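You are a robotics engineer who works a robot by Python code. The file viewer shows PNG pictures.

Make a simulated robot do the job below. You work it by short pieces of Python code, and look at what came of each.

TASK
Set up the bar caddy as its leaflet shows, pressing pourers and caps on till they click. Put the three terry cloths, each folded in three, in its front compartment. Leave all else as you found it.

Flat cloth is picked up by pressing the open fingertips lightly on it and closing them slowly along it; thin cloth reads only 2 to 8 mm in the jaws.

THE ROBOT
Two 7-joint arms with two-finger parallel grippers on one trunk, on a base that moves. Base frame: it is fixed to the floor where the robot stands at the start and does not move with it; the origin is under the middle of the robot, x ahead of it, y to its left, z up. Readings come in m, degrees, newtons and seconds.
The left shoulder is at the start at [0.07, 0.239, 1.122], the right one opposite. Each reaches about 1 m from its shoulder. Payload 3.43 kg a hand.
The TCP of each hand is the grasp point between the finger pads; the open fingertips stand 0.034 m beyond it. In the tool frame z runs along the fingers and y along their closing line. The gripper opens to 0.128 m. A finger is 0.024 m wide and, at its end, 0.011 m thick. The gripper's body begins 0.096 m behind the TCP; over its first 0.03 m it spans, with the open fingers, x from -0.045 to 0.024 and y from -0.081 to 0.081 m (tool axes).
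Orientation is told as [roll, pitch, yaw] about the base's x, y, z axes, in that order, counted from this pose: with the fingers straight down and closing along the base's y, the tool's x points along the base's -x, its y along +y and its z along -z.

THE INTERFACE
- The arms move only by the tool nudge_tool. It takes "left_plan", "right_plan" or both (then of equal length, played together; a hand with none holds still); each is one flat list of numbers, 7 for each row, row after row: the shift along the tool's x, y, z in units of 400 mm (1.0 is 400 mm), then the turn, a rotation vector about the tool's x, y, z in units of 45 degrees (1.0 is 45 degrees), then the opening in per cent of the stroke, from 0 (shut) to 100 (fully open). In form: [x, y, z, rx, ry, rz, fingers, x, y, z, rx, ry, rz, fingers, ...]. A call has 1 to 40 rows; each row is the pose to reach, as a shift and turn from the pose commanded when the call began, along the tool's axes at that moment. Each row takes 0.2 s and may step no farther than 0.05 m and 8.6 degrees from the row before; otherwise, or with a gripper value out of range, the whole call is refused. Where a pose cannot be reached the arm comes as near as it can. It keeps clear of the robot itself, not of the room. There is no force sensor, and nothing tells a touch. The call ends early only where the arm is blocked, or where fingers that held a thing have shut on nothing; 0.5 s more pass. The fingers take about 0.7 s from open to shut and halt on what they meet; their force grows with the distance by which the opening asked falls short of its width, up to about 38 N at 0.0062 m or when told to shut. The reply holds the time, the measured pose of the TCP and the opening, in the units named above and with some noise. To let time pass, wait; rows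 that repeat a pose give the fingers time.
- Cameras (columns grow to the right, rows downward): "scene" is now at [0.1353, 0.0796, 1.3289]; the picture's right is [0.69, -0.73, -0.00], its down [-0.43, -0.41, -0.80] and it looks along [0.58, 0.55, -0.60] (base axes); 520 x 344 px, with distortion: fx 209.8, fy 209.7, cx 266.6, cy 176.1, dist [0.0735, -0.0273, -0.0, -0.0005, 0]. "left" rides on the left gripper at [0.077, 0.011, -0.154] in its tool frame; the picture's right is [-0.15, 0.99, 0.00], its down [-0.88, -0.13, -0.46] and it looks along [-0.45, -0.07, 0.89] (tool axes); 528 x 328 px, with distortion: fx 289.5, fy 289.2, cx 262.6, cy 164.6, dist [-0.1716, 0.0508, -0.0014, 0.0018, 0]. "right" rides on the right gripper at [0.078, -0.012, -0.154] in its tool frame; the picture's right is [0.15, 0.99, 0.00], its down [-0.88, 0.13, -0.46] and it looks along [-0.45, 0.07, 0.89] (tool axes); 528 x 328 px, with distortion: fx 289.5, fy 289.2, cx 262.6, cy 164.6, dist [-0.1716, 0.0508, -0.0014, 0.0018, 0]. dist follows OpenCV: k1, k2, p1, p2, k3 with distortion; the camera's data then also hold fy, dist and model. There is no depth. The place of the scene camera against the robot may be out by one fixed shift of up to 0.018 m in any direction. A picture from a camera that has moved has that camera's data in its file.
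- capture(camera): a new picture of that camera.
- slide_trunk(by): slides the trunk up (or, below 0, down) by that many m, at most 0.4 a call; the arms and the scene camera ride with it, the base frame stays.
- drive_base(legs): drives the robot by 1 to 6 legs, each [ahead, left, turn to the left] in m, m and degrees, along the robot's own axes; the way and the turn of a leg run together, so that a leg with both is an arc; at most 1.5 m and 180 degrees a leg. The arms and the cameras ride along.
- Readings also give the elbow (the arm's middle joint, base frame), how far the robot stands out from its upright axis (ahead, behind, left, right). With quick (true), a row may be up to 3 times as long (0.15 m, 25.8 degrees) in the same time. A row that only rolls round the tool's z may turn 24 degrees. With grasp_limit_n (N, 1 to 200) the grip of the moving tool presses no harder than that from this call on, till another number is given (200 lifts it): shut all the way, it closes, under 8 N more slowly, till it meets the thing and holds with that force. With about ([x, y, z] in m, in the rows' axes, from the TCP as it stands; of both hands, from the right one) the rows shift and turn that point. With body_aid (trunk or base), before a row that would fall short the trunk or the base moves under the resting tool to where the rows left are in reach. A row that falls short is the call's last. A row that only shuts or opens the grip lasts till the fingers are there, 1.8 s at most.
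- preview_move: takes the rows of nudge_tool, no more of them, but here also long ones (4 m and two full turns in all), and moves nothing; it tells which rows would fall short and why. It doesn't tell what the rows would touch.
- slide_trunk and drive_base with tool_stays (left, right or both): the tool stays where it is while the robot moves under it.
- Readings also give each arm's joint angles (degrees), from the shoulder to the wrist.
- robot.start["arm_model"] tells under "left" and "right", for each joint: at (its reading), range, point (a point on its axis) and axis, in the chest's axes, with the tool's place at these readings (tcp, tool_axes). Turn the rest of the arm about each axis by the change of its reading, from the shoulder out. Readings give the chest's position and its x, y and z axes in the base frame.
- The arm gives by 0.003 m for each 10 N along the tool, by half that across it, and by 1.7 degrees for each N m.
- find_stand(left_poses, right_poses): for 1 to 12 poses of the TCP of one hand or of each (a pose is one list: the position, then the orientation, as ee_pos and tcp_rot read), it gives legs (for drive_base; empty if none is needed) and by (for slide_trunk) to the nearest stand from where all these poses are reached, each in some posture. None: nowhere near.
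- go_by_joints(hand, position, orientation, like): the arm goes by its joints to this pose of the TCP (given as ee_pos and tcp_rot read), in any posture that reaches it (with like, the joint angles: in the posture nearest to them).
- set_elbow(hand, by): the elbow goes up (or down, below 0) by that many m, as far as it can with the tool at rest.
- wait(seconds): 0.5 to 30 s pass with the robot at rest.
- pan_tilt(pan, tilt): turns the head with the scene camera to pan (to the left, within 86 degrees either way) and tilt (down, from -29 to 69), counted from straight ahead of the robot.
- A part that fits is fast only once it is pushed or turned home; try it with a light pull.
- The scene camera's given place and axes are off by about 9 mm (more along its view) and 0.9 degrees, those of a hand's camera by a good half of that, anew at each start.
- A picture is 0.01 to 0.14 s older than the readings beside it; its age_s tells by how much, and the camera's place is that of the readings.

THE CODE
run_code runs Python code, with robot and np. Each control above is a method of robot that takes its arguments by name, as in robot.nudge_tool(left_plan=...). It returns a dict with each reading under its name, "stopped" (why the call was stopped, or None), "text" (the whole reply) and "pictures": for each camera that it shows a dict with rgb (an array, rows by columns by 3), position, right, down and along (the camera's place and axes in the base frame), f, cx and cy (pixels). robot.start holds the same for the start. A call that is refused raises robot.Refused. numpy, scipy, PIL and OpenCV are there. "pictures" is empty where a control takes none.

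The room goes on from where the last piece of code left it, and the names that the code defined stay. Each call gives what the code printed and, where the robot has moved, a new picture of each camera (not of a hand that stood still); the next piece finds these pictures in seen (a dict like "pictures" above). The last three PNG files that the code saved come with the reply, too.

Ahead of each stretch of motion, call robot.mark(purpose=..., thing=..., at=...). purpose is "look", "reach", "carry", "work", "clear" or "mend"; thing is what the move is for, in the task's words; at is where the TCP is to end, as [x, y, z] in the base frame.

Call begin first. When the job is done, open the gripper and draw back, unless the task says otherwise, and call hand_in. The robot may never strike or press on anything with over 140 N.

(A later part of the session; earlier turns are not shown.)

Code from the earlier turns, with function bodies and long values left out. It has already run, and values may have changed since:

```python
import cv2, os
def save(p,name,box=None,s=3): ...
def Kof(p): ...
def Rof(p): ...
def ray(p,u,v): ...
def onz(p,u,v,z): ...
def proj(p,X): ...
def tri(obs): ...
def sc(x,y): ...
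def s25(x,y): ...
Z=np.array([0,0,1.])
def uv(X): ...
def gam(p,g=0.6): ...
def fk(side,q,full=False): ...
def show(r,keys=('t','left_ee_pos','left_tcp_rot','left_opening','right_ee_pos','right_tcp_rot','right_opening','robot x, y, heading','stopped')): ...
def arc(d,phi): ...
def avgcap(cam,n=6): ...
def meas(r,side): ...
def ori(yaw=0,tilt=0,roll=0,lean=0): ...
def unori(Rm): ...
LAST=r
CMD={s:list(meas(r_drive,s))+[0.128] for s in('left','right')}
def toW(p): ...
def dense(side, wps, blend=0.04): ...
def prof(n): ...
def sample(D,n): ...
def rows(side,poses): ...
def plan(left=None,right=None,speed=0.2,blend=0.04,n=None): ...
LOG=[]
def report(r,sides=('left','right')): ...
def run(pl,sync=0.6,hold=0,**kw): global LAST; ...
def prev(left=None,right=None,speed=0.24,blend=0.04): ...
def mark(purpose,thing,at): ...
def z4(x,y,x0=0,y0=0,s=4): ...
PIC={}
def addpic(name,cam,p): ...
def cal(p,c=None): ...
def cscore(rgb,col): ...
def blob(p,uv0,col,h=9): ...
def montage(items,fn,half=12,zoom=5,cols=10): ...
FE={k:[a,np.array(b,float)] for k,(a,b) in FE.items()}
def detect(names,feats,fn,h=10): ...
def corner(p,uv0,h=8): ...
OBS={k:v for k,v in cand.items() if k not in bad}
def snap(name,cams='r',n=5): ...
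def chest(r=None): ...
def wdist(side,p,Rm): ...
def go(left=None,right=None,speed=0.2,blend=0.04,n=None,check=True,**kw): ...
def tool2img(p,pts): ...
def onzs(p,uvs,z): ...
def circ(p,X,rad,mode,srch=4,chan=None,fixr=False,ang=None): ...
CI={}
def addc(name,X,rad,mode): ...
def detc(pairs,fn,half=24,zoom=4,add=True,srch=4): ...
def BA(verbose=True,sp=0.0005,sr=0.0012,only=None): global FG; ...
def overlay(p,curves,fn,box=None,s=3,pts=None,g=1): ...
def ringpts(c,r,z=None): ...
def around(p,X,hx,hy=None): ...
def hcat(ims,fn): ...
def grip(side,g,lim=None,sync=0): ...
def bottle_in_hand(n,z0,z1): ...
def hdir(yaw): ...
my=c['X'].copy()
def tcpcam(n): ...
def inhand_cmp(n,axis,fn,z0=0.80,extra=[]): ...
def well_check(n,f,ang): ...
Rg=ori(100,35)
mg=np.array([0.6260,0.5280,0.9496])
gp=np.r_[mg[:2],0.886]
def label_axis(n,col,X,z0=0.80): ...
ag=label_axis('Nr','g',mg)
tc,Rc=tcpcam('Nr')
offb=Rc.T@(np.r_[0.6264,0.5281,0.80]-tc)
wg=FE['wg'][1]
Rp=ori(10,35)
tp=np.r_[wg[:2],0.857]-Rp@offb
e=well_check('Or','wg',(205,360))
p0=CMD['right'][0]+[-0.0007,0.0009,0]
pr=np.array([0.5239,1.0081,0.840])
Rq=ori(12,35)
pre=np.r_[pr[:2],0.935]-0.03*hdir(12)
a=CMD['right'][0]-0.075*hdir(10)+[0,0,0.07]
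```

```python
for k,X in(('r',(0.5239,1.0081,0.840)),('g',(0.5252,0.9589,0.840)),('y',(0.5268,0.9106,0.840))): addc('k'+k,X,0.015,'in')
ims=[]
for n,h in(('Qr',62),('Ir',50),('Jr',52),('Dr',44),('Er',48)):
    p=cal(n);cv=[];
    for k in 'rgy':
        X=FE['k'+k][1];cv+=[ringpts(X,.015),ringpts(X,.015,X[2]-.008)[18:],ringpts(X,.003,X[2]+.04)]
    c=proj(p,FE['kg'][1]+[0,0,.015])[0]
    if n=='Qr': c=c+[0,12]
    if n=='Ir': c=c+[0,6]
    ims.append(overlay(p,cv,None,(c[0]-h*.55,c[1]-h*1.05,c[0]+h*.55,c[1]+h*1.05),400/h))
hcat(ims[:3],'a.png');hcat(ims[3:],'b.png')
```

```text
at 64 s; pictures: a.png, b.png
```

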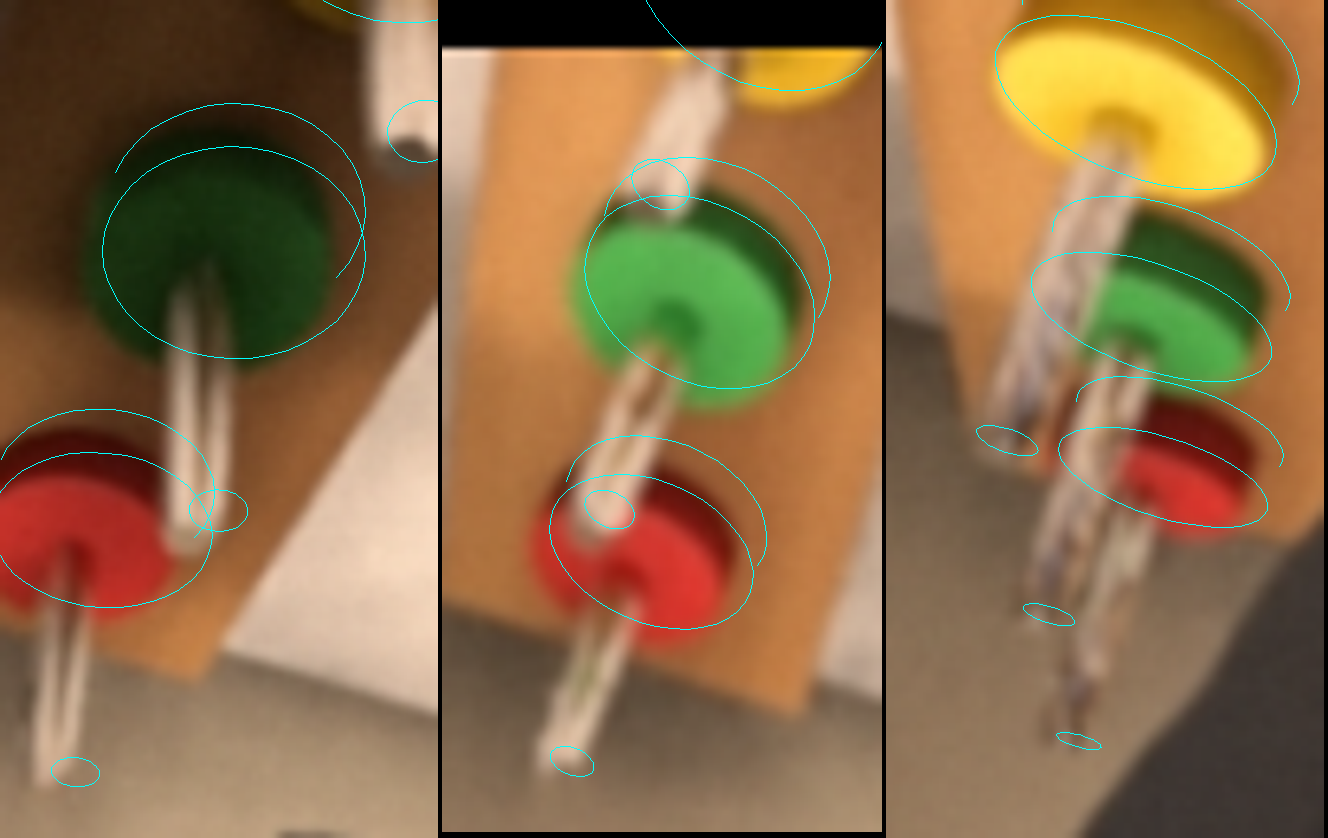

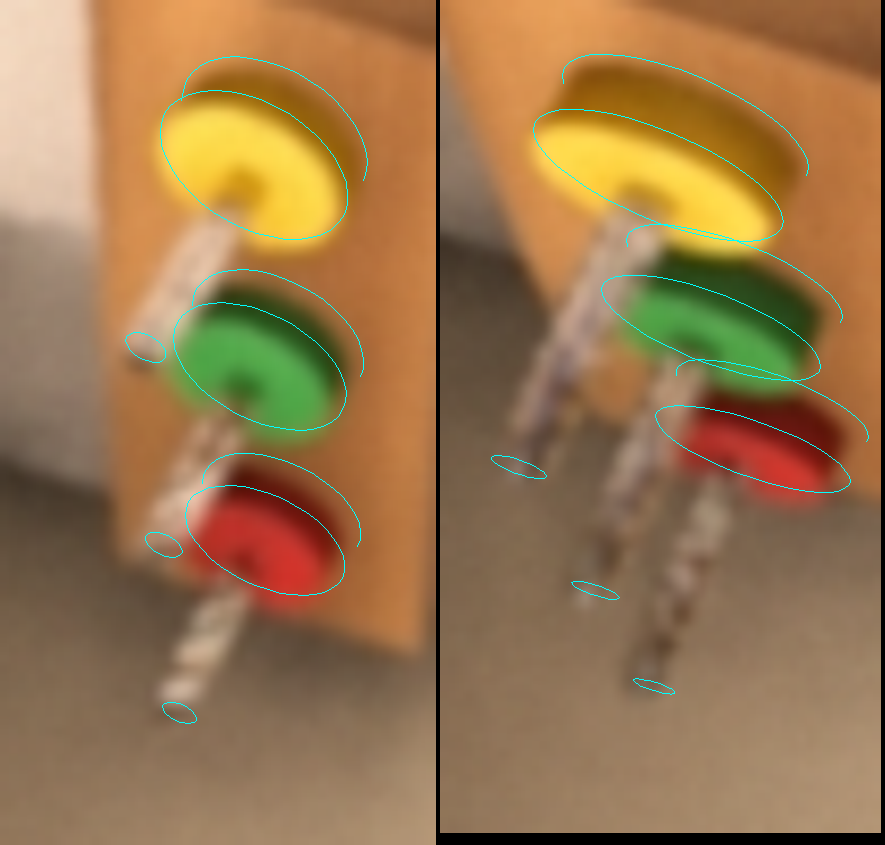

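```python
def colimg(p,col):
    x=p['rgb'].astype(float);r_,g_,b_=x[...,0],x[...,1],x[...,2]
    v={'r':r_-1.4*g_,'g':g_-0.9*r_,'y':g_-b_}[col];q=dict(p);q['rgb']=np.repeat(v[...,None],3,2);return q
items=[]
for k in 'rgy': FE['k'+k][1]+=[0.002,0,0.003];CI['k'+k]=(0.014,'in')
for n,ks in(('Qr','rg'),('Ir','rg'),('Jr','y'),('Dr','rgy'),('Er','y'),('Il','g'),('Cl','y'),('Cs','rgy')):
    for k in ks:
        p=cal(n);c=circ(colimg(p,k),FE['k'+k][1],.014,'in',srch=4 if n[1]=='r' else 2)
        if c is None: continue
        print(n,k,c['X'],round(c['r'],4),c['n']);items.append((n+k,p,c['uv'],[c['uv']]+list(c['ring'])))
        if c['n']>=45 and n[1]=='r': OBS[(n,'k'+k)]=c['uv']
montage(items,'a.png',24,4,cols=7)
detc([('Ir',f) for f in('wy','wg','wm')]+[('Qr','wm'),('Or','wm'),('Lr','wg'),('Ms','wg'),('Ms','wm')] if 'Ms' in PIC else [],'b.png',half=50,zoom=2)
BA(only=['kr','kg','ky','wm','wg','wy','wr','tcr','tcg','tcy'])
```

```text
Qr r [0.5273 1.0104 0.843 ] 0.0139 56
Qr g [0.5278 0.9603 0.843 ] 0.0145 59
Ir r [0.5264 1.0111 0.843 ] 0.0138 53
Ir g [0.5266 0.9609 0.843 ] 0.0142 69
Jr y [0.5264 0.9083 0.843 ] 0.0143 66
Dr r [0.5236 1.0087 0.843 ] 0.0127 47
Dr g [0.5252 0.9591 0.843 ] 0.0139 64
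Dr y [0.5262 0.9101 0.843 ] 0.0144 66
Er y [0.5261 0.908  0.843 ] 0.0146 58
Il g [0.5226 0.9577 0.843 ] 0.0141 70
Cl y [0.524  0.9089 0.843 ] 0.0143 69
Cs r [0.5231 1.0034 0.843 ] 0.0155 71
Cs g [0.5242 0.9571 0.843 ] 0.0139 72
Cs y [0.5256 0.9089 0.843 ] 0.0145 69
Ir wy [0.1283 1.007  0.8447] 0.0286 72
Ir wg [0.2188 1.0072 0.8451] 0.0285 64
Ir wm [0.2997 1.0086 0.8442] 0.0149 72
Qr wm [0.2988 1.0085 0.8442] 0.0149 72
Or wm [0.3004 1.0094 0.8442] 0.0151 66
Lr wg [0.2176 1.0076 0.8451] 0.0289 69
Ms wg [0.2182 1.0086 0.8451] 0.0285 72
Ms wm [0.2997 1.0082 0.8442] 0.0147 72
scene [ 11.5  11.3 -13.8] [-0.1  -0.09 -0.54] sd [2.6 3.2 1.6] [0.22 0.18 0.12]
left [-1.5  3.5 -3.6] [0.36 0.19 0.12] sd [0.5 0.8 1.2] [0.15 0.11 0.11]
right [ 2.  -1.7 -3.8] [-0.49  0.36  0.01] sd [0.4 0.6 1.1] [0.11 0.1  0.07]
kg [0.5269 0.9634 0.8395] [0.6 1.5 1.4]
kr [0.5264 1.0156 0.8385] [0.7 1.9 1.6]
ky [0.5271 0.9112 0.8417] [0.8 2.  1.3]
tcg [0.456  0.7308 0.8213] [0.6 1.2 1.3]
tcr [0.3678 0.5624 0.8203] [0.9 1.1 1.7]
tcy [0.3157 0.6536 0.8221] [0.6 0.9 1. ]
wg [0.2181 1.008  0.8446] [0.6 1.  1. ]
wm [0.2999 1.0083 0.8446] [0.6 1.  0.8]
wr [0.0398 1.005  0.8475] [2.4 3.4 4.6]
wy [0.1281 1.0072 0.8447] [0.7 1.1 1.1]
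cost 49.6 128 [-0.0001  0.0009 -0.    ] {'tipsleft': np.float64(1.0), 'tipsright': np.float64(1.0), 'A1': {'cy': [1.2, -1.0]}, 'Cs': {'pBL': [-1.4, 1.8]}}
at 64 s; pictures: a.png, b.png
```

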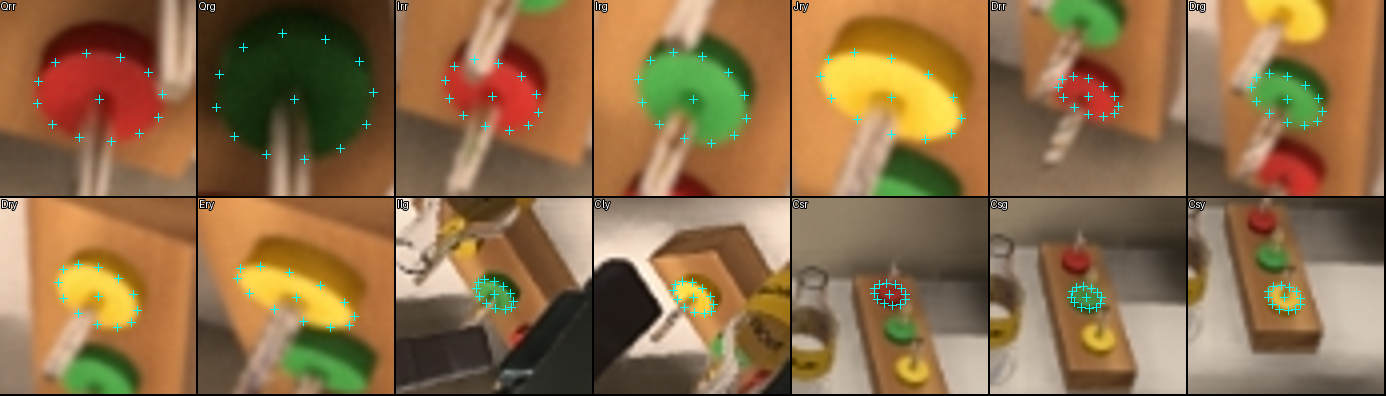

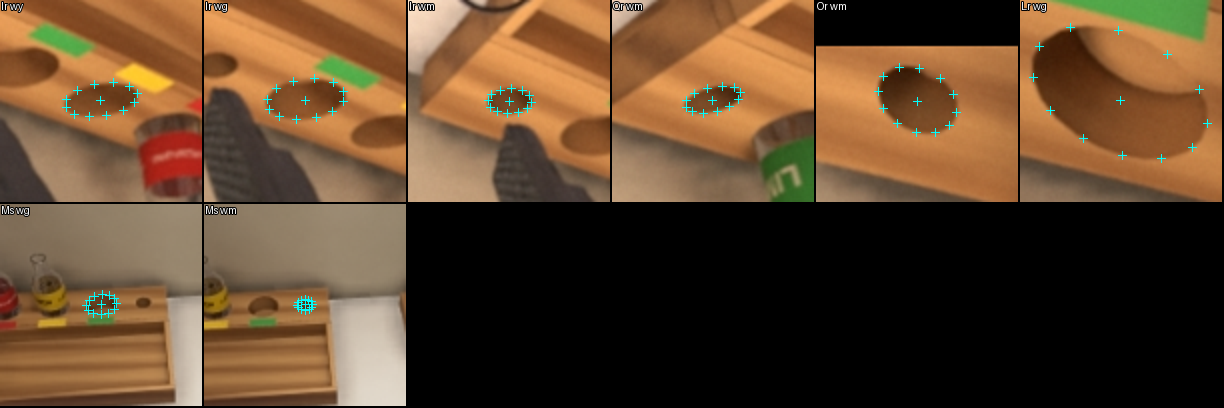

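```python
ZK=0.840
KP={'r':onz(cal('Qr'),*OBS[('Qr','kr')],ZK),'g':(onz(cal('Qr'),*OBS[('Qr','kg')],ZK)+onz(cal('Ir'),*OBS[('Ir','kg')],ZK))/2,'y':np.mean([onz(cal(n),*OBS[(n,'ky')],ZK) for n in('Jr','Dr','Er')],0)};print(KP)
def pour_grasp(k,yaw): return np.r_[KP[k][:2],ZK+0.0365]-0.0097*hdir(yaw)
gp=pour_grasp('r',12)
mark('reach','red pourer',gp)
r=go(right=[(gp+[0,0,0.02],),(gp,Rq,0.034)],speed=0.1)
snap('R','r')
def pour_show(n,X,fn,extra=[],box=(200,70,330,220)):
    return overlay(cal(n),[ringpts(X,.014),ringpts(X,.014,X[2]-.008),ringpts(X,.003,X[2]+.04)]+extra,fn,box,6,g=0.75)
p=cal('Rr');c=circ(colimg(p,'r'),KP['r'],.014,'in');print(c['X'],c['r'],c['n'],tcpcam('Rr')[0])
pour_show('Rr',KP['r'],'a.png')
```

```text
{'r': array([0.5267, 1.0139, 0.84  ]), 'g': array([0.527 , 0.9631, 0.84  ]), 'y': array([0.528 , 0.9143, 0.84  ])}
t 66.2 rows 6
right at [0.5285 1.0041 0.8761] {'yaw': np.float64(12.1), 'tilt': np.float64(35.0), 'lean': np.float64(0.0)} open 0.0343 | cmd err [-0.1839 -0.3112 -0.4   ] elbow [0.81 0.67 1.17] q [78.5, 41.4, -99.2, 96.7, 48.2, -52.4, 59.4]
[0.5265 1.0146 0.84  ] 0.014070231161740486 58 [0.5285 1.0035 0.876 ]
at 66 s; pictures: scene, right, a.png
```

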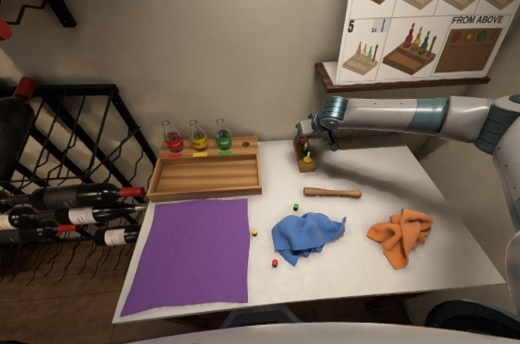

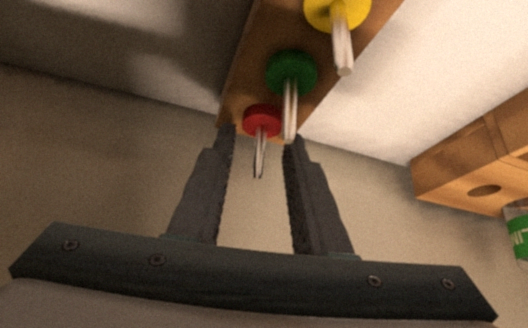

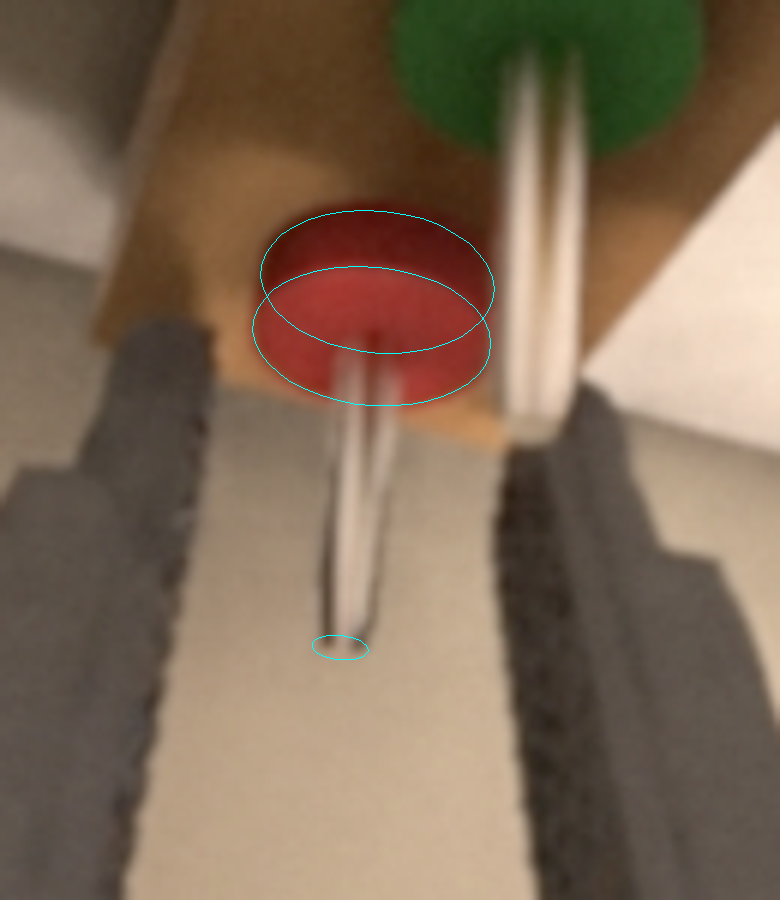

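```python
tc,Rc=tcpcam('Rr');offp=Rc.T@(c['X']-tc);print(offp);offp[1]=0;axp=Rc.T@Z
r=grip('right',0,200)
mark('carry','red pourer',gp+[0,0,0.06])
r=go(right=[(CMD['right'][0]+[0,0,0.06],)],speed=0.1,sync=0.3)
snap('S','r')
tc,Rc=tcpcam('Sr');X=tc+Rc@offp
pour_show('Sr',X,'a.png',[ringpts(X,.009,X[2]-.008-d) for d in(.015,.025)])
```

```text
[ 0.0114 -0.0004  0.036 ]
t 66.7 rows 1
right at [0.5278 1.0038 0.8776] {'yaw': np.float64(12.04), 'tilt': np.float64(35.0), 'lean': np.float64(-0.08)} open 0.0057 | cmd err [-0.8153 -0.4242  1.34  ] elbow [0.81 0.67 1.17] q [78.6, 41.4, -99.2, 96.8, 48.2, -52.6, 59.5]
t 68.5 rows 6
right at [0.528  1.0036 0.9361] {'yaw': np.float64(12.06), 'tilt': np.float64(37.4), 'lean': np.float64(0.08)} open 0.0057 | cmd err [-0.6102 -0.6648 -0.16  ] elbow [0.82 0.66 1.2 ] q [83.0, 43.5, -97.9, 101.5, 49.9, -55.5, 60.0]
at 68 s; pictures: scene, right, a.png
```

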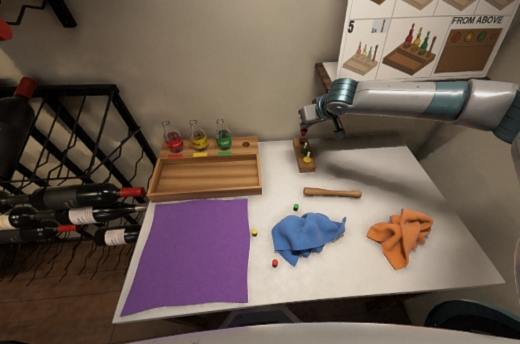

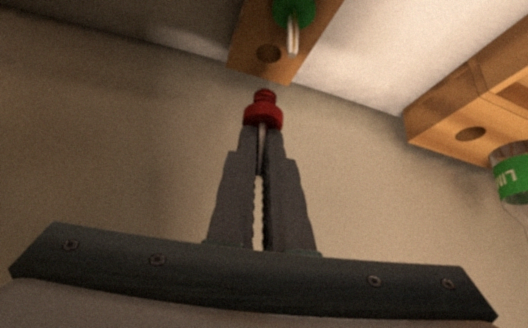

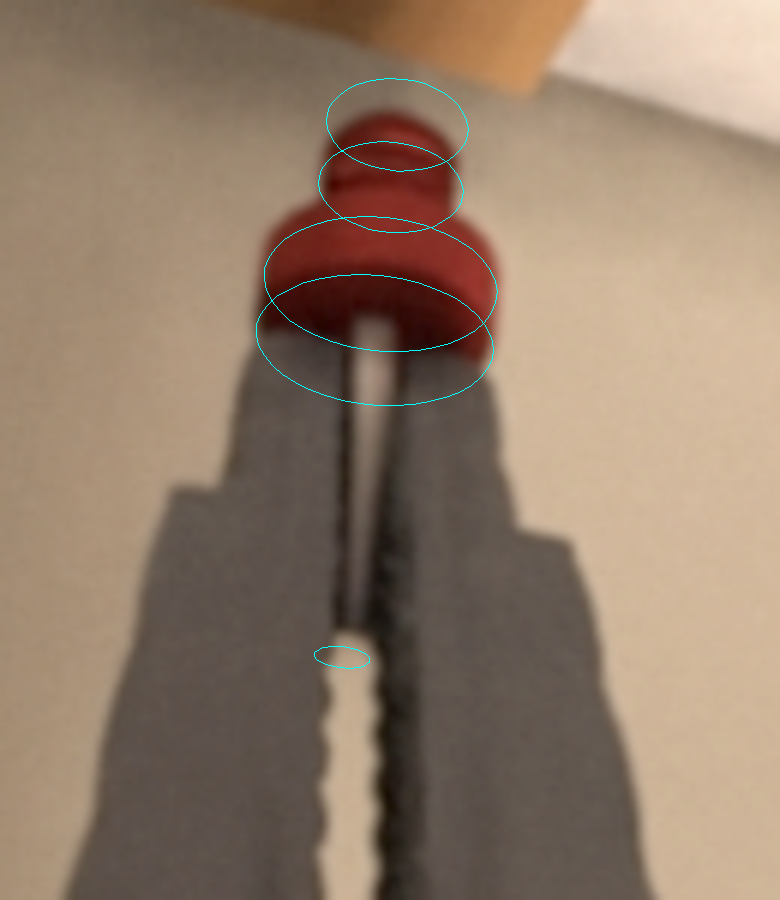

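```python
print(LOG[-1]);print(LOG[-2])
print(unori(tcpcam('Sr')[1]),tcpcam('Sr')[0],unori(tcpcam('Rr')[1]))
c_,A=chest();T,Ra=fk('right',LAST['right_joint angles']);print(c_+A@T,unori(A@Ra))
p=cal('Sr');print(circ(p,FE['wm'][1],.015,'out',srch=6)['X'])
```

```text
t: 68.5
left_ee_pos: [0.0795, 0.6169, 1.2131]
left_tcp_rot: [-0.1, 0.0, 67.4]
left_opening: 0.1279
left_joint angles: [22.0, 114.5, -1.3, 127.6, 121.5, -92.5, 32.9]
left_elbow: [-0.182, 0.401, 1.418]
right_ee_pos: [0.8655, 0.7327, 0.9361]
right_tcp_rot: [0.1, -37.4, 80.0]
right_opening: 0.0057
right_joint angles: [83.0, 43.5, -97.9, 101.5, 49.9, -55.5, 60.0]
right_elbow: [1.012, 0.306, 1.196]
right joints allow a turn about the tool's z of: [200.0, -260.0]
trunk travel left (down, up): [-0.721, 0.219]
robot x, y, heading: [0.3876, 0.1292, 67.7]
stands out: [0.77, 0.3, 0.72, 0.59]
chest position: [0.3874, 0.1332, 1.2408]
chest axes: [[0.3802, 0.9249, -0.0025], [-0.9249, 0.3802, -0.0006], [0.0004, 0.0026, 1.0]]
head pan, tilt: [-5.1, 52.0]
t: 66.7
left_ee_pos: [0.0789, 0.6162, 1.2133]
left_tcp_rot: [-0.1, 0.0, 67.4]
left_opening: 0.1279
left_joint angles: [22.2, 114.6, -1.3, 127.6, 121.6, -92.6, 32.9]
left_elbow: [-0.183, 0.4, 1.417]
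right_ee_pos: [0.8654, 0.733, 0.8776]
right_tcp_rot: [-0.1, -35.0, 80.1]
right_opening: 0.0057
right_joint angles: [78.6, 41.4, -99.2, 96.8, 48.2, -52.6, 59.5]
right_elbow: [1.002, 0.315, 1.168]
right joints allow a turn about the tool's z of: [200.0, -270.0]
trunk travel left (down, up): [-0.721, 0.219]
robot x, y, heading: [0.3874, 0.1289, 67.6]
stands out: [0.77, 0.3, 0.72, 0.58]
chest position: [0.3869, 0.133, 1.2404]
chest axes: [[0.3804, 0.9248, -0.0025], [-0.9248, 0.3804, -0.0009], [0.0001, 0.0027, 1.0]]
head pan, tilt: [-5.1, 52.0]
{'yaw': np.float64(12.06), 'tilt': np.float64(37.31), 'lean': np.float64(0.05)} [0.5279 1.003  0.9361] {'yaw': np.float64(12.08), 'tilt': np.float64(34.92), 'lean': np.float64(0.01)}
[0.5296 1.0011 0.938 ] {'yaw': np.float64(12.01), 'tilt': np.float64(37.51), 'lean': np.float64(0.17)}
[0.3013 1.0075 0.8446]
at 68 s; pictures: none, as the robot has not moved
```

```python
CMD['right'][0],CMD['right'][1]=meas(LAST,'right')
CMD['left'][0],CMD['left'][1]=meas(LAST,'left')
offp=offp+Rc.T@np.array([0,0,-0.0012])
ZM=0.9596
MP={'r':np.array([0.0383,1.0072,ZM]),'y':np.array([0.128,1.0074,ZM]),'g':np.array([0.218,1.008,ZM])}
Rp=ori(33,35);tp=MP['r']+[0,0,0.043]-Rp@offp;print(tp,wdist('right',tp,Rp))
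mark('carry','red pourer',tp)
lp=(-0.029,0.733,1.048)
r=go(right=[((0.50,0.995,1.05),ori(14,35)),((tp[0]+0.03,tp[1],1.055),Rp),(tp,)],left=[(lp,ori(-28,35))],speed=0.2)
snap('T','rl')
tc,Rc=tcpcam('Tr');X=tc+Rc@offp;print(X)
def cork(X): return [ringpts(X,.0085,X[2]-.008-d) for d in(.021,)]
hcat([pour_show('Tr',X,None,cork(X)+[ringpts(MP['r'],.0115)],(205,40,325,190)),overlay(cal('Tl'),[ringpts(X,.014),ringpts(X,.014,X[2]-.008),ringpts(MP['r'],.0115)]+cork(X),None,around(cal('Tl'),X-[0,0,.02],28,40),11,g=.75)],'a.png')
```

```text
[0.0445 0.9977 1.0398] 0.7002754397056484
!!! t: 70.0
left_ee_pos: [0.0951, 0.6197, 1.1964]
left_tcp_rot: [-0.7, -4.3, 64.1]
left_opening: 0.1279
left_joint angles: [22.2, 112.0, -1.1, 131.0, 118.1, -88.6, 33.4]
left_elbow: [-0.188, 0.407, 1.401]
right_ee_pos: [0.8312, 0.7171, 0.9666]
right_tcp_rot: [9.0, -36.7, 75.5]
right_opening: 0.0057
right_joint angles: [84.7, 45.7, -96.2, 106.6, 55.1, -54.0, 62.2]
right_elbow: [1.019, 0.294, 1.208]
left joints allow a turn about the tool's z of: [210.0, -160.0]
right joints allow a turn about the tool's z of: [190.0, -270.0]
trunk travel left (down, up): [-0.72, 0.22]
robot x, y, heading: [0.3871, 0.1291, 67.8]
stands out: [0.74, 0.3, 0.72, 0.6]
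chest position: [0.3855, 0.1318, 1.2406]
chest axes: [[0.378, 0.9258, -0.001], [-0.9258, 0.378, -0.0013], [-0.0008, 0.0014, 1.0]]
head pan, tilt: [-5.1, 52.0]
stopped in row 5 (right hand): the arm was blocked; the commanded pose is now the measured one
t 70.0 rows 18
left at [-0.144   0.6102  1.1964] {'yaw': np.float64(-3.95), 'tilt': np.float64(4.3), 'lean': np.float64(-0.7)} open 0.1279 | cmd err [0. 0. 0.] elbow [-0.33  0.31  1.4 ] q [22.2, 112.0, -1.1, 131.0, 118.1, -88.6, 33.4]
right at [0.502  0.9763 0.9666] {'yaw': np.float64(12.91), 'tilt': np.float64(37.04), 'lean': np.float64(7.21)} open 0.0057 | cmd err [0. 0. 0.] elbow [0.83 0.65 1.21] q [84.7, 45.7, -96.2, 106.6, 55.1, -54.0, 62.2]
[0.4946 0.9869 0.9304]
at 70 s; pictures: scene, right, left, a.png
```

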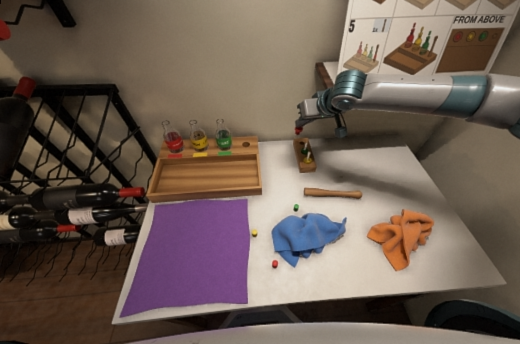

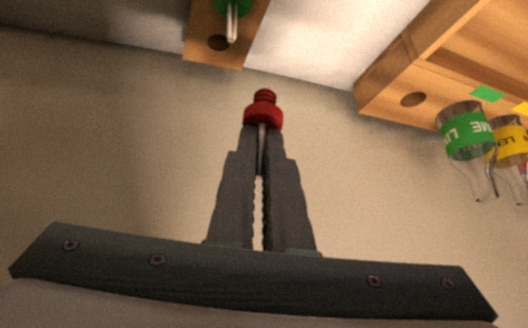

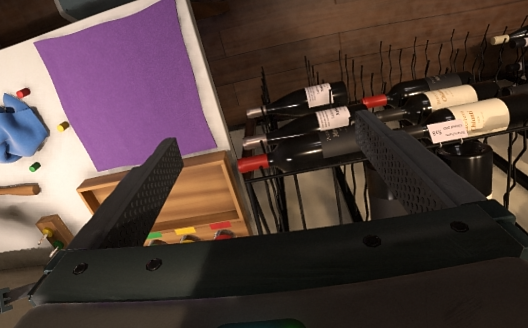

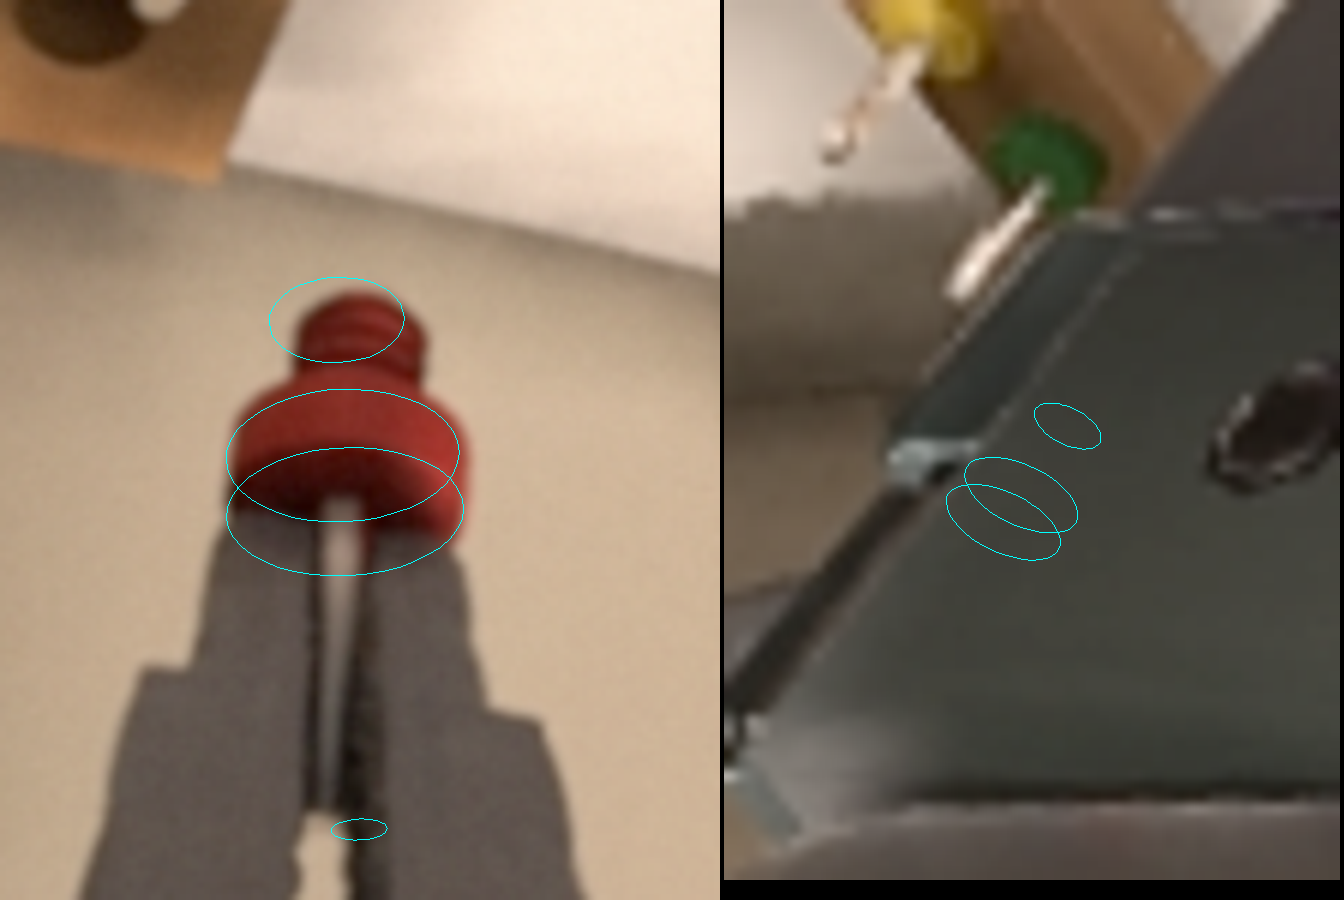

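```python
snap('T','s')
hcat([overlay(cal('Ls'),[],None,(305,45,365,105),7,g=.7),overlay(cal('Es'),[],None,(320,115,380,175),7,g=.7),overlay(cal('Bs'),[],None,(318,90,378,150),7,g=.7)],'a.png')
hcat([overlay(cal('Ps'),[],None,(255,55,315,115),7,g=.7),overlay(cal('A4'),[],None,(435,135,495,195),7,g=.7),overlay(cal('A1'),[],None,(180,160,240,220),7,g=.7)],'b.png')
hcat([overlay(cal(n),[],None,(280,0,520,150),2.7,g=.7) for n in('Ls','Ts')],'c.png')
```

```text
at 70 s; pictures: a.png, b.png, c.png
```

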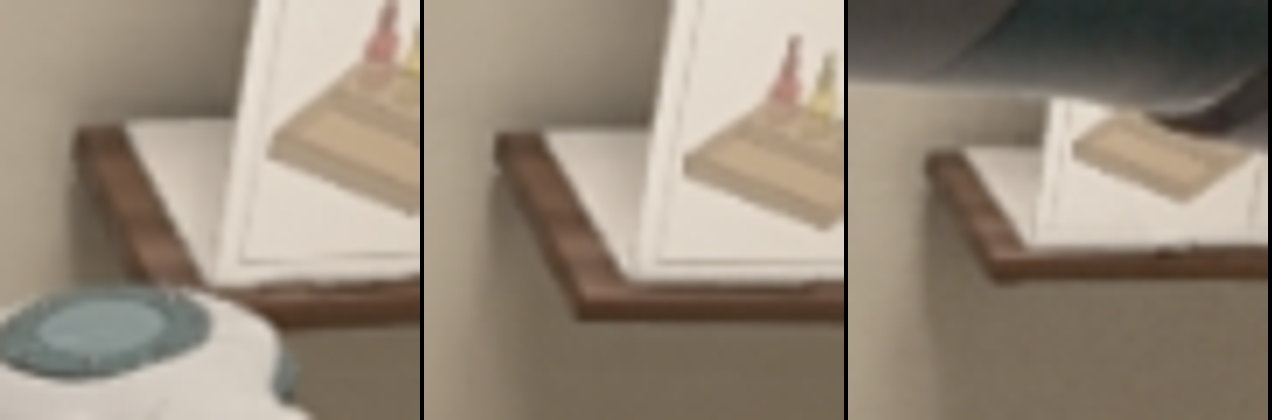

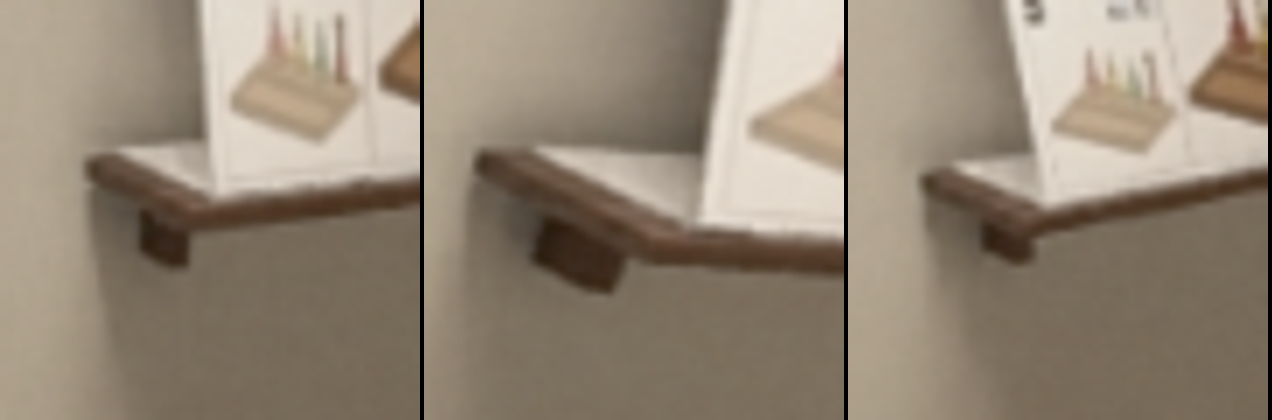

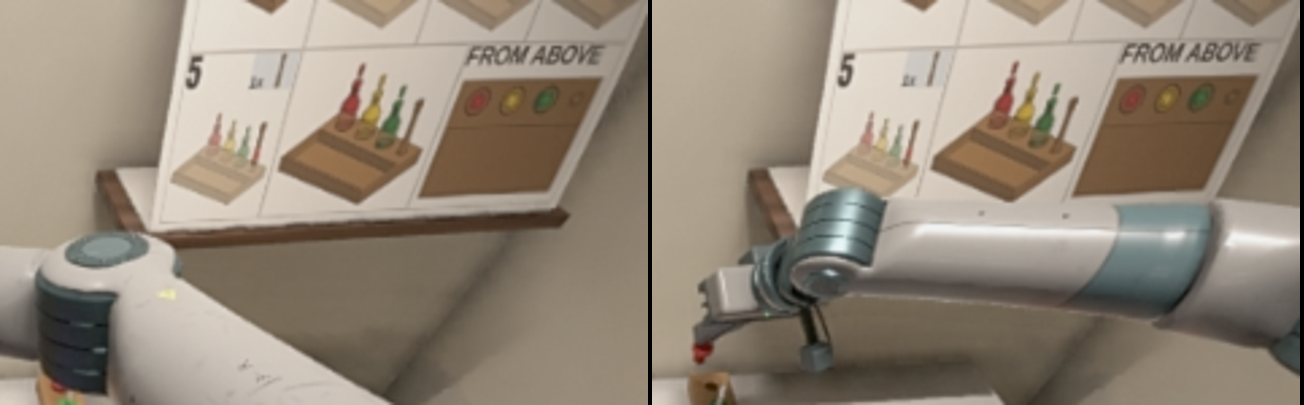

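```python
print('front-left bottom',tri([(cal('Es'),*z4(580-424,320,320,115,7)),(cal('Bs'),*z4(996-848,281,318,90,7)),(cal('Ps'),*z4(190,231,255,55,7)),(cal('A4'),*z4(648-424,261,435,135,7)),(cal('A1'),*z4(1028-848,238,180,160,7))]))
print('back-left top',tri([(cal('Es'),*z4(500-424,134,320,115,7)),(cal('Bs'),*z4(928-848,152,318,90,7)),(cal('Ps'),*z4(86,160,255,55,7)),(cal('A4'),*z4(477-424,150,435,135,7))]))
for nm,(t,Rm) in(('now',meas(LAST,'right')),('S',PIC['Sr']['tcp']),('R',PIC['Rr']['tcp']),('Q',PIC['Qr']['tcp'])):
    print(nm,[ (t+Rm@np.array(x)).round(3) for x in([-.045,-.081,-.096],[-.045,-.081,-.126],[-.045,-.04,-.15],[0,0,-.236])])
```

```text
front-left bottom (array([0.5452, 0.9318, 1.0949]), [0.0003, 0.0022, 0.0014, 0.0014, 0.002])
back-left top (array([0.5442, 1.0833, 1.1044]), [0.0009, 0.0008, 0.0025, 0.0029])
now [array([0.598, 0.976, 1.059]), array([0.605, 0.959, 1.083]), array([0.571, 0.936, 1.107]), array([0.557, 0.843, 1.153])]
S [array([0.612, 0.998, 1.04 ]), array([0.616, 0.981, 1.063]), array([0.579, 0.958, 1.083]), array([0.558, 0.863, 1.124])]
R [array([0.612, 1.003, 0.981]), array([0.615, 0.986, 1.005]), array([0.578, 0.964, 1.025]), array([0.557, 0.872, 1.069])]
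Q [array([0.613, 0.977, 1.039]), array([0.616, 0.96 , 1.063]), array([0.579, 0.938, 1.083]), array([0.558, 0.846, 1.128])]
at 70 s; pictures: none, as the robot has not moved
```

```python
BOX={'shelf':([0.54,0.928,1.09],[1.1,1.1,1.11]),'leaflet':([0.56,0.94,1.1],[1.1,1.1,1.5]),'wall':([-1,1.085,0],[2,1.3,2]),'rackU':([-1,0.73,1.18],[-0.04,1.1,2]),'rackL':([-1,0.74,0],[-0.05,1.1,1.03])}
def handpts(side,g):
    P_=[[x,y,z] for x in(-.048,.027) for y in(-.084,-.04,0,.04,.084) for z in(-.096,-.12,-.145)]
    P_+=[[.048*np.cos(a),.048*np.sin(a),z] for a in np.arange(8)*np.pi/4 for z in(-.17,-.2,-.236,-.27)]
    cy=.011 if side=='left' else -.012
    P_+=[[.085+dx,cy+dy,-.165+dz] for dx in(-.02,.02) for dy in(-.022,.022) for dz in(-.02,.02)]
    P_+=[[x,s*(g/2+t),z] for x in(-.012,.012) for s in(-1,1) for t,z in((0,.034),(.011,.034),(.02,0),(.025,-.05))]
    return np.array(P_)
def clearance(pl,extra={}):
    out={}
    for s,v in pl.items():
        for p,Rm,g in v:
            Q=p+handpts(s,g)@Rm.T
            for k,(lo,hi) in {**BOX,**extra}.items():
                d=np.linalg.norm(np.maximum(np.maximum(np.array(lo)-Q,Q-np.array(hi)),0),axis=1).min()
                out[(s,k)]=min(out.get((s,k),9),d)
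    return {k:round(float(v),3) for k,v in out.items() if v<0.05}
def go(left=None,right=None,speed=0.2,blend=0.04,n=None,check=True,minclear=0.012,**kw):
    pl=plan(left,right,speed,blend,n)
    if check:
        q={s:(v if len(v)<=40 else [v[int(i)] for i in np.linspace(0,len(v)-1,40)]) for s,v in pl.items()}
        t=robot.preview_move(**{s+'_plan':rows(s,v) for s,v in q.items()})['text']
        if 'every row is in reach' not in t or 'short' in t: raise RuntimeError(t)
        cl=clearance(pl)
        if cl: print('clearance',cl)
        if cl and min(cl.values())<minclear: raise RuntimeError('too near')
    return run(pl,**kw)
for nm in 'SQR': print(nm,clearance({'right':[(*PIC[nm+'r']['tcp'],0.01)]}))
p0=CMD['right'][0];print(clearance({'right':[(p0,CMD['right'][1],0.01)]}))
wp=[(p0+[-0.015,-0.028,-0.006],ori(13,36,0,4)),((0.42,0.93,0.975),ori(15,35)),((0.34,0.95,1.055),),((tp[0]+0.03,tp[1],1.055),Rp),(tp,)]
pl=plan(right=wp,left=[(lp,ori(-28,35))])
for i in range(6): print(clearance({'right':pl['right'][i:i+1]}))
print(clearance({k:v[3:] for k,v in pl.items()}))
```

```text
S {('right', 'shelf'): 0.0, ('right', 'leaflet'): 0.009, ('right', 'wall'): 0.049}
Q {('right', 'shelf'): 0.007, ('right', 'leaflet'): 0.019}
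R {('right', 'shelf'): 0.018, ('right', 'leaflet'): 0.032, ('right', 'wall'): 0.049}
{('right', 'shelf'): 0.0, ('right', 'leaflet'): 0.0}
{('right', 'shelf'): 0.0, ('right', 'leaflet'): 0.0}
{('right', 'shelf'): 0.0, ('right', 'leaflet'): 0.011}
{('right', 'shelf'): 0.002, ('right', 'leaflet'): 0.015}
{('right', 'shelf'): 0.027, ('right', 'leaflet'): 0.049}
{}
{}
{('left', 'rackU'): 0.0, ('left', 'rackL'): 0.0, ('right', 'shelf'): 0.027, ('right', 'leaflet'): 0.049, ('right', 'rackU'): 0.033}
at 70 s; pictures: none, as the robot has not moved
```

```python
BOX['rackU']=([-1,0.745,1.18],[-0.04,1.1,2])
lp=(-0.08,0.69,1.10);RL=ori(-33,30)
pl=plan(right=wp,left=[(lp,RL)],speed=0.2)
print(clearance({k:v[3:] for k,v in pl.items()}))
mark('mend','red pourer',tp)
r=go(right=wp,left=[(lp,RL)],speed=0.2,minclear=-1)
snap('U','rl')
def pour_views(n,k,fn='a.png'):
    tc,Rc=tcpcam(n+'r');X=tc+Rc@offp;print('collar',X)
    hcat([pour_show(n+'r',X,None,cork(X)+[ringpts(MP[k],.0115)],(205,40,325,190)),overlay(cal(n+'l'),[ringpts(X,.014),ringpts(X,.014,X[2]-.008),ringpts(MP[k],.0115)]+cork(X),None,around(cal(n+'l'),X-[0,0,.02],22,32),14,g=.75)],fn)
    return X
X=pour_views('U','r')
```

```text
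{('left', 'rackU'): 0.015, ('left', 'rackL'): 0.035, ('right', 'shelf'): 0.027, ('right', 'leaflet'): 0.049, ('right', 'rackU'): 0.033}
clearance {('left', 'rackU'): 0.015, ('left', 'rackL'): 0.035, ('right', 'shelf'): 0.0, ('right', 'leaflet'): 0.0, ('right', 'rackU'): 0.033}
t 74.5 rows 16
left at [-0.0783  0.6939  1.0983] {'yaw': np.float64(-32.6), 'tilt': np.float64(29.4), 'lean': np.float64(-0.35)} open 0.1279 | cmd err [ 1.6637  3.8804 -1.7   ] elbow [-0.35  0.33  1.3 ] q [33.5, 99.7, -25.6, 139.5, 94.7, -60.4, 14.2]
right at [0.0463 1.0019 1.0296] {'yaw': np.float64(32.51), 'tilt': np.float64(34.91), 'lean': np.float64(-1.56)} open 0.0057 | cmd err [  1.7959   4.1702 -10.2169] elbow [0.43 0.75 1.24] q [89.7, -12.6, -92.0, 59.6, 65.3, -62.8, 45.5]
collar [0.0411 1.0107 0.9924]
at 74 s; pictures: scene, right, left, a.png
```

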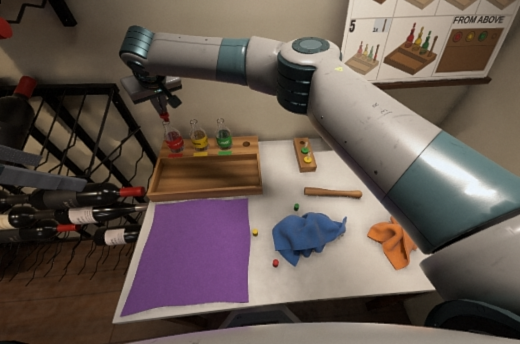

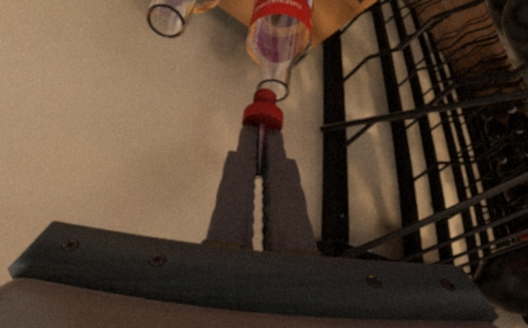

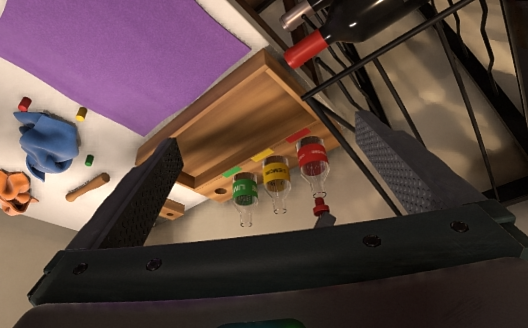

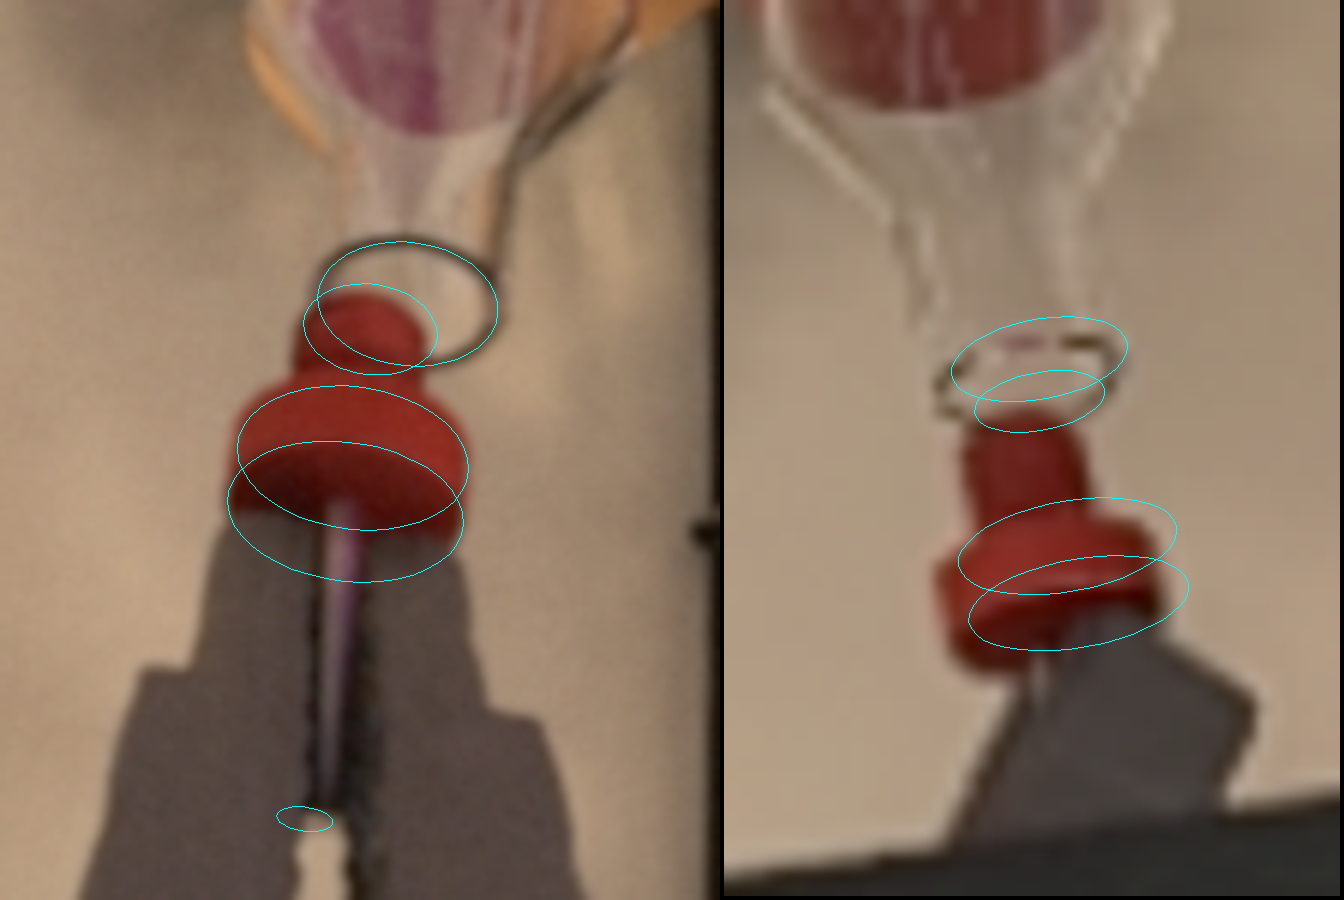

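```python
for s in('left','right'): CMD[s][0],CMD[s][1]=meas(LAST,s)
c2=detect(['Ul'],['pBR','pBL','lr','ly','lg','cy','cr','cg'],'b.png',h=6)
for k in 'ryg': addc('M'+k,MP[k],.0115,'ridge')
detc([('Ur','Mr'),('Ur','My'),('Ul','Mr'),('Ul','My'),('Ul','Mg'),('Ul','wm'),('Or','Mr'),('Or','My'),('Tr','Mg'),('Tr','wm')],'a.png',half=20,zoom=5,srch=3,add=False)
```

```text
Ur Mr [0.0385 1.0073 0.9596] 0.0115 63
Ur My [0.1285 1.007  0.9596] 0.0114 72
Ul Mr [0.0428 1.0119 0.9596] 0.0116 65
Ul My [0.133  1.0114 0.9596] 0.0117 61
Ul Mg [0.2239 1.0108 0.9596] 0.0113 54
Ul wm [0.3054 1.0109 0.8446] 0.0151 72
Or Mr [0.0361 1.0086 0.9596] 0.0114 40
Or My [0.1276 1.008  0.9596] 0.0113 48
Tr Mg [0.2099 1.009  0.9596] 0.0113 42
Tr wm [0.2976 1.0058 0.8446] 0.0149 72
at 74 s; pictures: b.png, a.png
```

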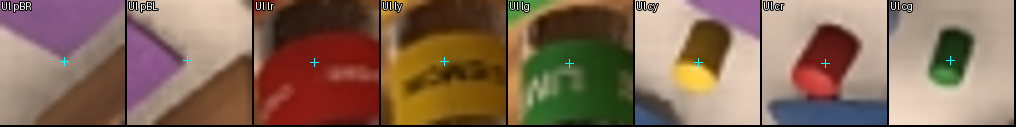

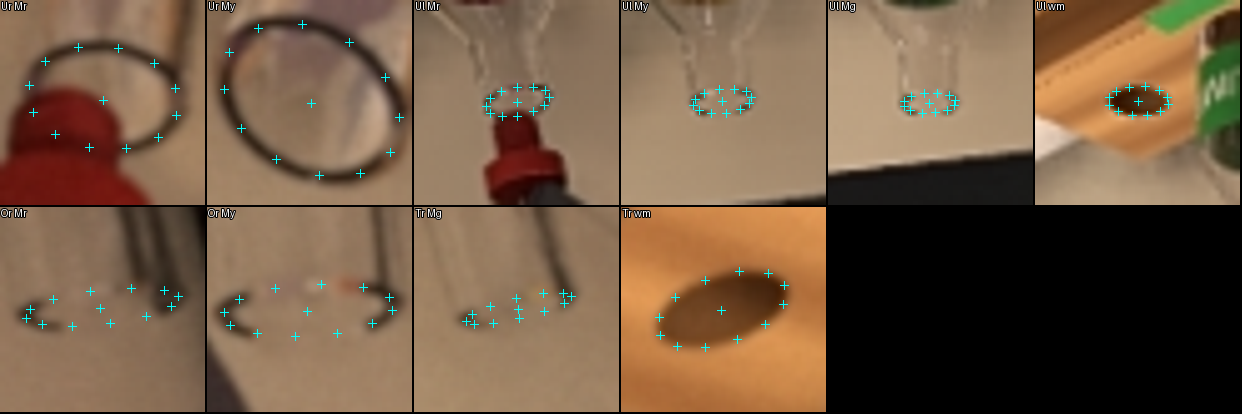

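```python
for k in(('Ul','pBR'),('Ul','pBL'),('Ul','cy'),('Ul','cg')): OBS[k]=c2[k]
detc([('Ur','Mr'),('Ur','My'),('Ul','Mr'),('Ul','My'),('Ul','Mg'),('Ul','wm'),('Or','My')],'b.png',half=20,zoom=5,srch=3)
c=circ(colimg(cal('Rr'),'r'),KP['r'],.014,'in');OBS[('Rr','kr')]=c['uv']
BA(only=['Mr','My','Mg','kr','kg','ky','wm'])
from scipy.optimize import minimize
def stack_mask(p,top,ax,parts,box,ss=6):
    ax=ax/np.linalg.norm(ax);e1=np.cross(ax,[1,0,0.]);e1/=np.linalg.norm(e1);e2=np.cross(ax,e1);a=np.linspace(0,2*np.pi,36,endpoint=False);ci=np.outer(np.cos(a),e1)+np.outer(np.sin(a),e2)
    m=np.zeros(((box[3]-box[1])*ss,(box[2]-box[0])*ss),np.uint8)
    for r0,d0,r1,d1 in parts:
        q=(proj(p,np.r_[top-ax*d0+r0*ci,top-ax*d1+r1*ci])-box[:2]+.5)*ss-.5
        cv2.fillConvexPoly(m,cv2.convexHull((q*16).round().astype(np.int32)),255,cv2.LINE_AA,4)
    return cv2.resize(m.astype(np.float32)/255,(box[2]-box[0],box[3]-box[1]),interpolation=cv2.INTER_AREA)
def stack_curves(top,ax,parts):
    ax=ax/np.linalg.norm(ax);e1=np.cross(ax,[1,0,0.]);e1/=np.linalg.norm(e1);e2=np.cross(ax,e1);a=np.linspace(0,2*np.pi,40);ci=np.outer(np.cos(a),e1)+np.outer(np.sin(a),e2)
    return [top-ax*d+r*ci for r0,d0,r1,d1 in parts for r,d in((r0,d0),(r1,d1))]
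POUR=[(.014,0,.014,.008),(.0083,.008,.0078,.024),(.0078,.024,.0065,.028)]
def pour_views(n,k,fn='a.png',mouth=None):
    tc,Rc=tcpcam(n+'r');X=tc+Rc@offp;ax=Rc@axp;print('collar',X,'axis',ax)
    cv=stack_curves(X,ax,POUR)+[ringpts(MP[k] if mouth is None else mouth,.0115)]
    hcat([overlay(cal(n+'r'),cv,None,(215,50,315,170),7.5,g=.75),overlay(cal(n+'l'),cv,None,around(cal(n+'l'),X-[0,0,.018],20,30),15,g=.75)],fn)
    return X,ax
MP['r']=FE['Mr'][1].copy()
X,ax=pour_views('U','r')
```

```text
Ur Mr [0.0385 1.0073 0.9596] 0.0115 63
Ur My [0.1285 1.007  0.9596] 0.0114 72
Ul Mr [0.0428 1.0119 0.9596] 0.0116 65
Ul My [0.133  1.0114 0.9596] 0.0117 61
Ul Mg [0.2239 1.0108 0.9596] 0.0113 54
Ul wm [0.3054 1.0109 0.8446] 0.0151 72
Or My [0.1276 1.008  0.9596] 0.0113 48
scene [ 11.4  11.6 -14.3] [-0.08 -0.07 -0.55] sd [2.6 3.2 1.6] [0.22 0.18 0.12]
left [-1.7  4.1 -3.8] [0.52 0.23 0.08] sd [0.5 0.7 1. ] [0.12 0.1  0.1 ]
right [ 2.  -1.6 -4.2] [-0.49  0.34 -0.01] sd [0.4 0.6 0.9] [0.1  0.1  0.07]
Mr [0.0393 1.0064 0.9608] [0.6 0.9 0.9]
My [0.1287 1.0066 0.9603] [0.5 0.9 0.8]
kg [0.527  0.9629 0.8402] [0.5 1.4 1.3]
kr [0.5265 1.0147 0.8394] [0.6 1.8 1.4]
ky [0.5273 0.9111 0.842 ] [0.8 2.  1.3]
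wm [0.3002 1.0078 0.8451] [0.5 0.9 0.8]
cost 55.1 140 [-0.0001  0.0009 -0.    ] {'tipsleft': np.float64(1.1), 'tipsright': np.float64(0.9), 'A1': {'cy': [1.2, -1.1], 'pBR': [1.2, -0.4]}, 'Cs': {'pBL': [-1.4, 1.8]}}
collar [0.0411 1.0108 0.9925] axis [-0.0229 -0.0136  0.9996]
at 74 s; pictures: b.png, a.png
```

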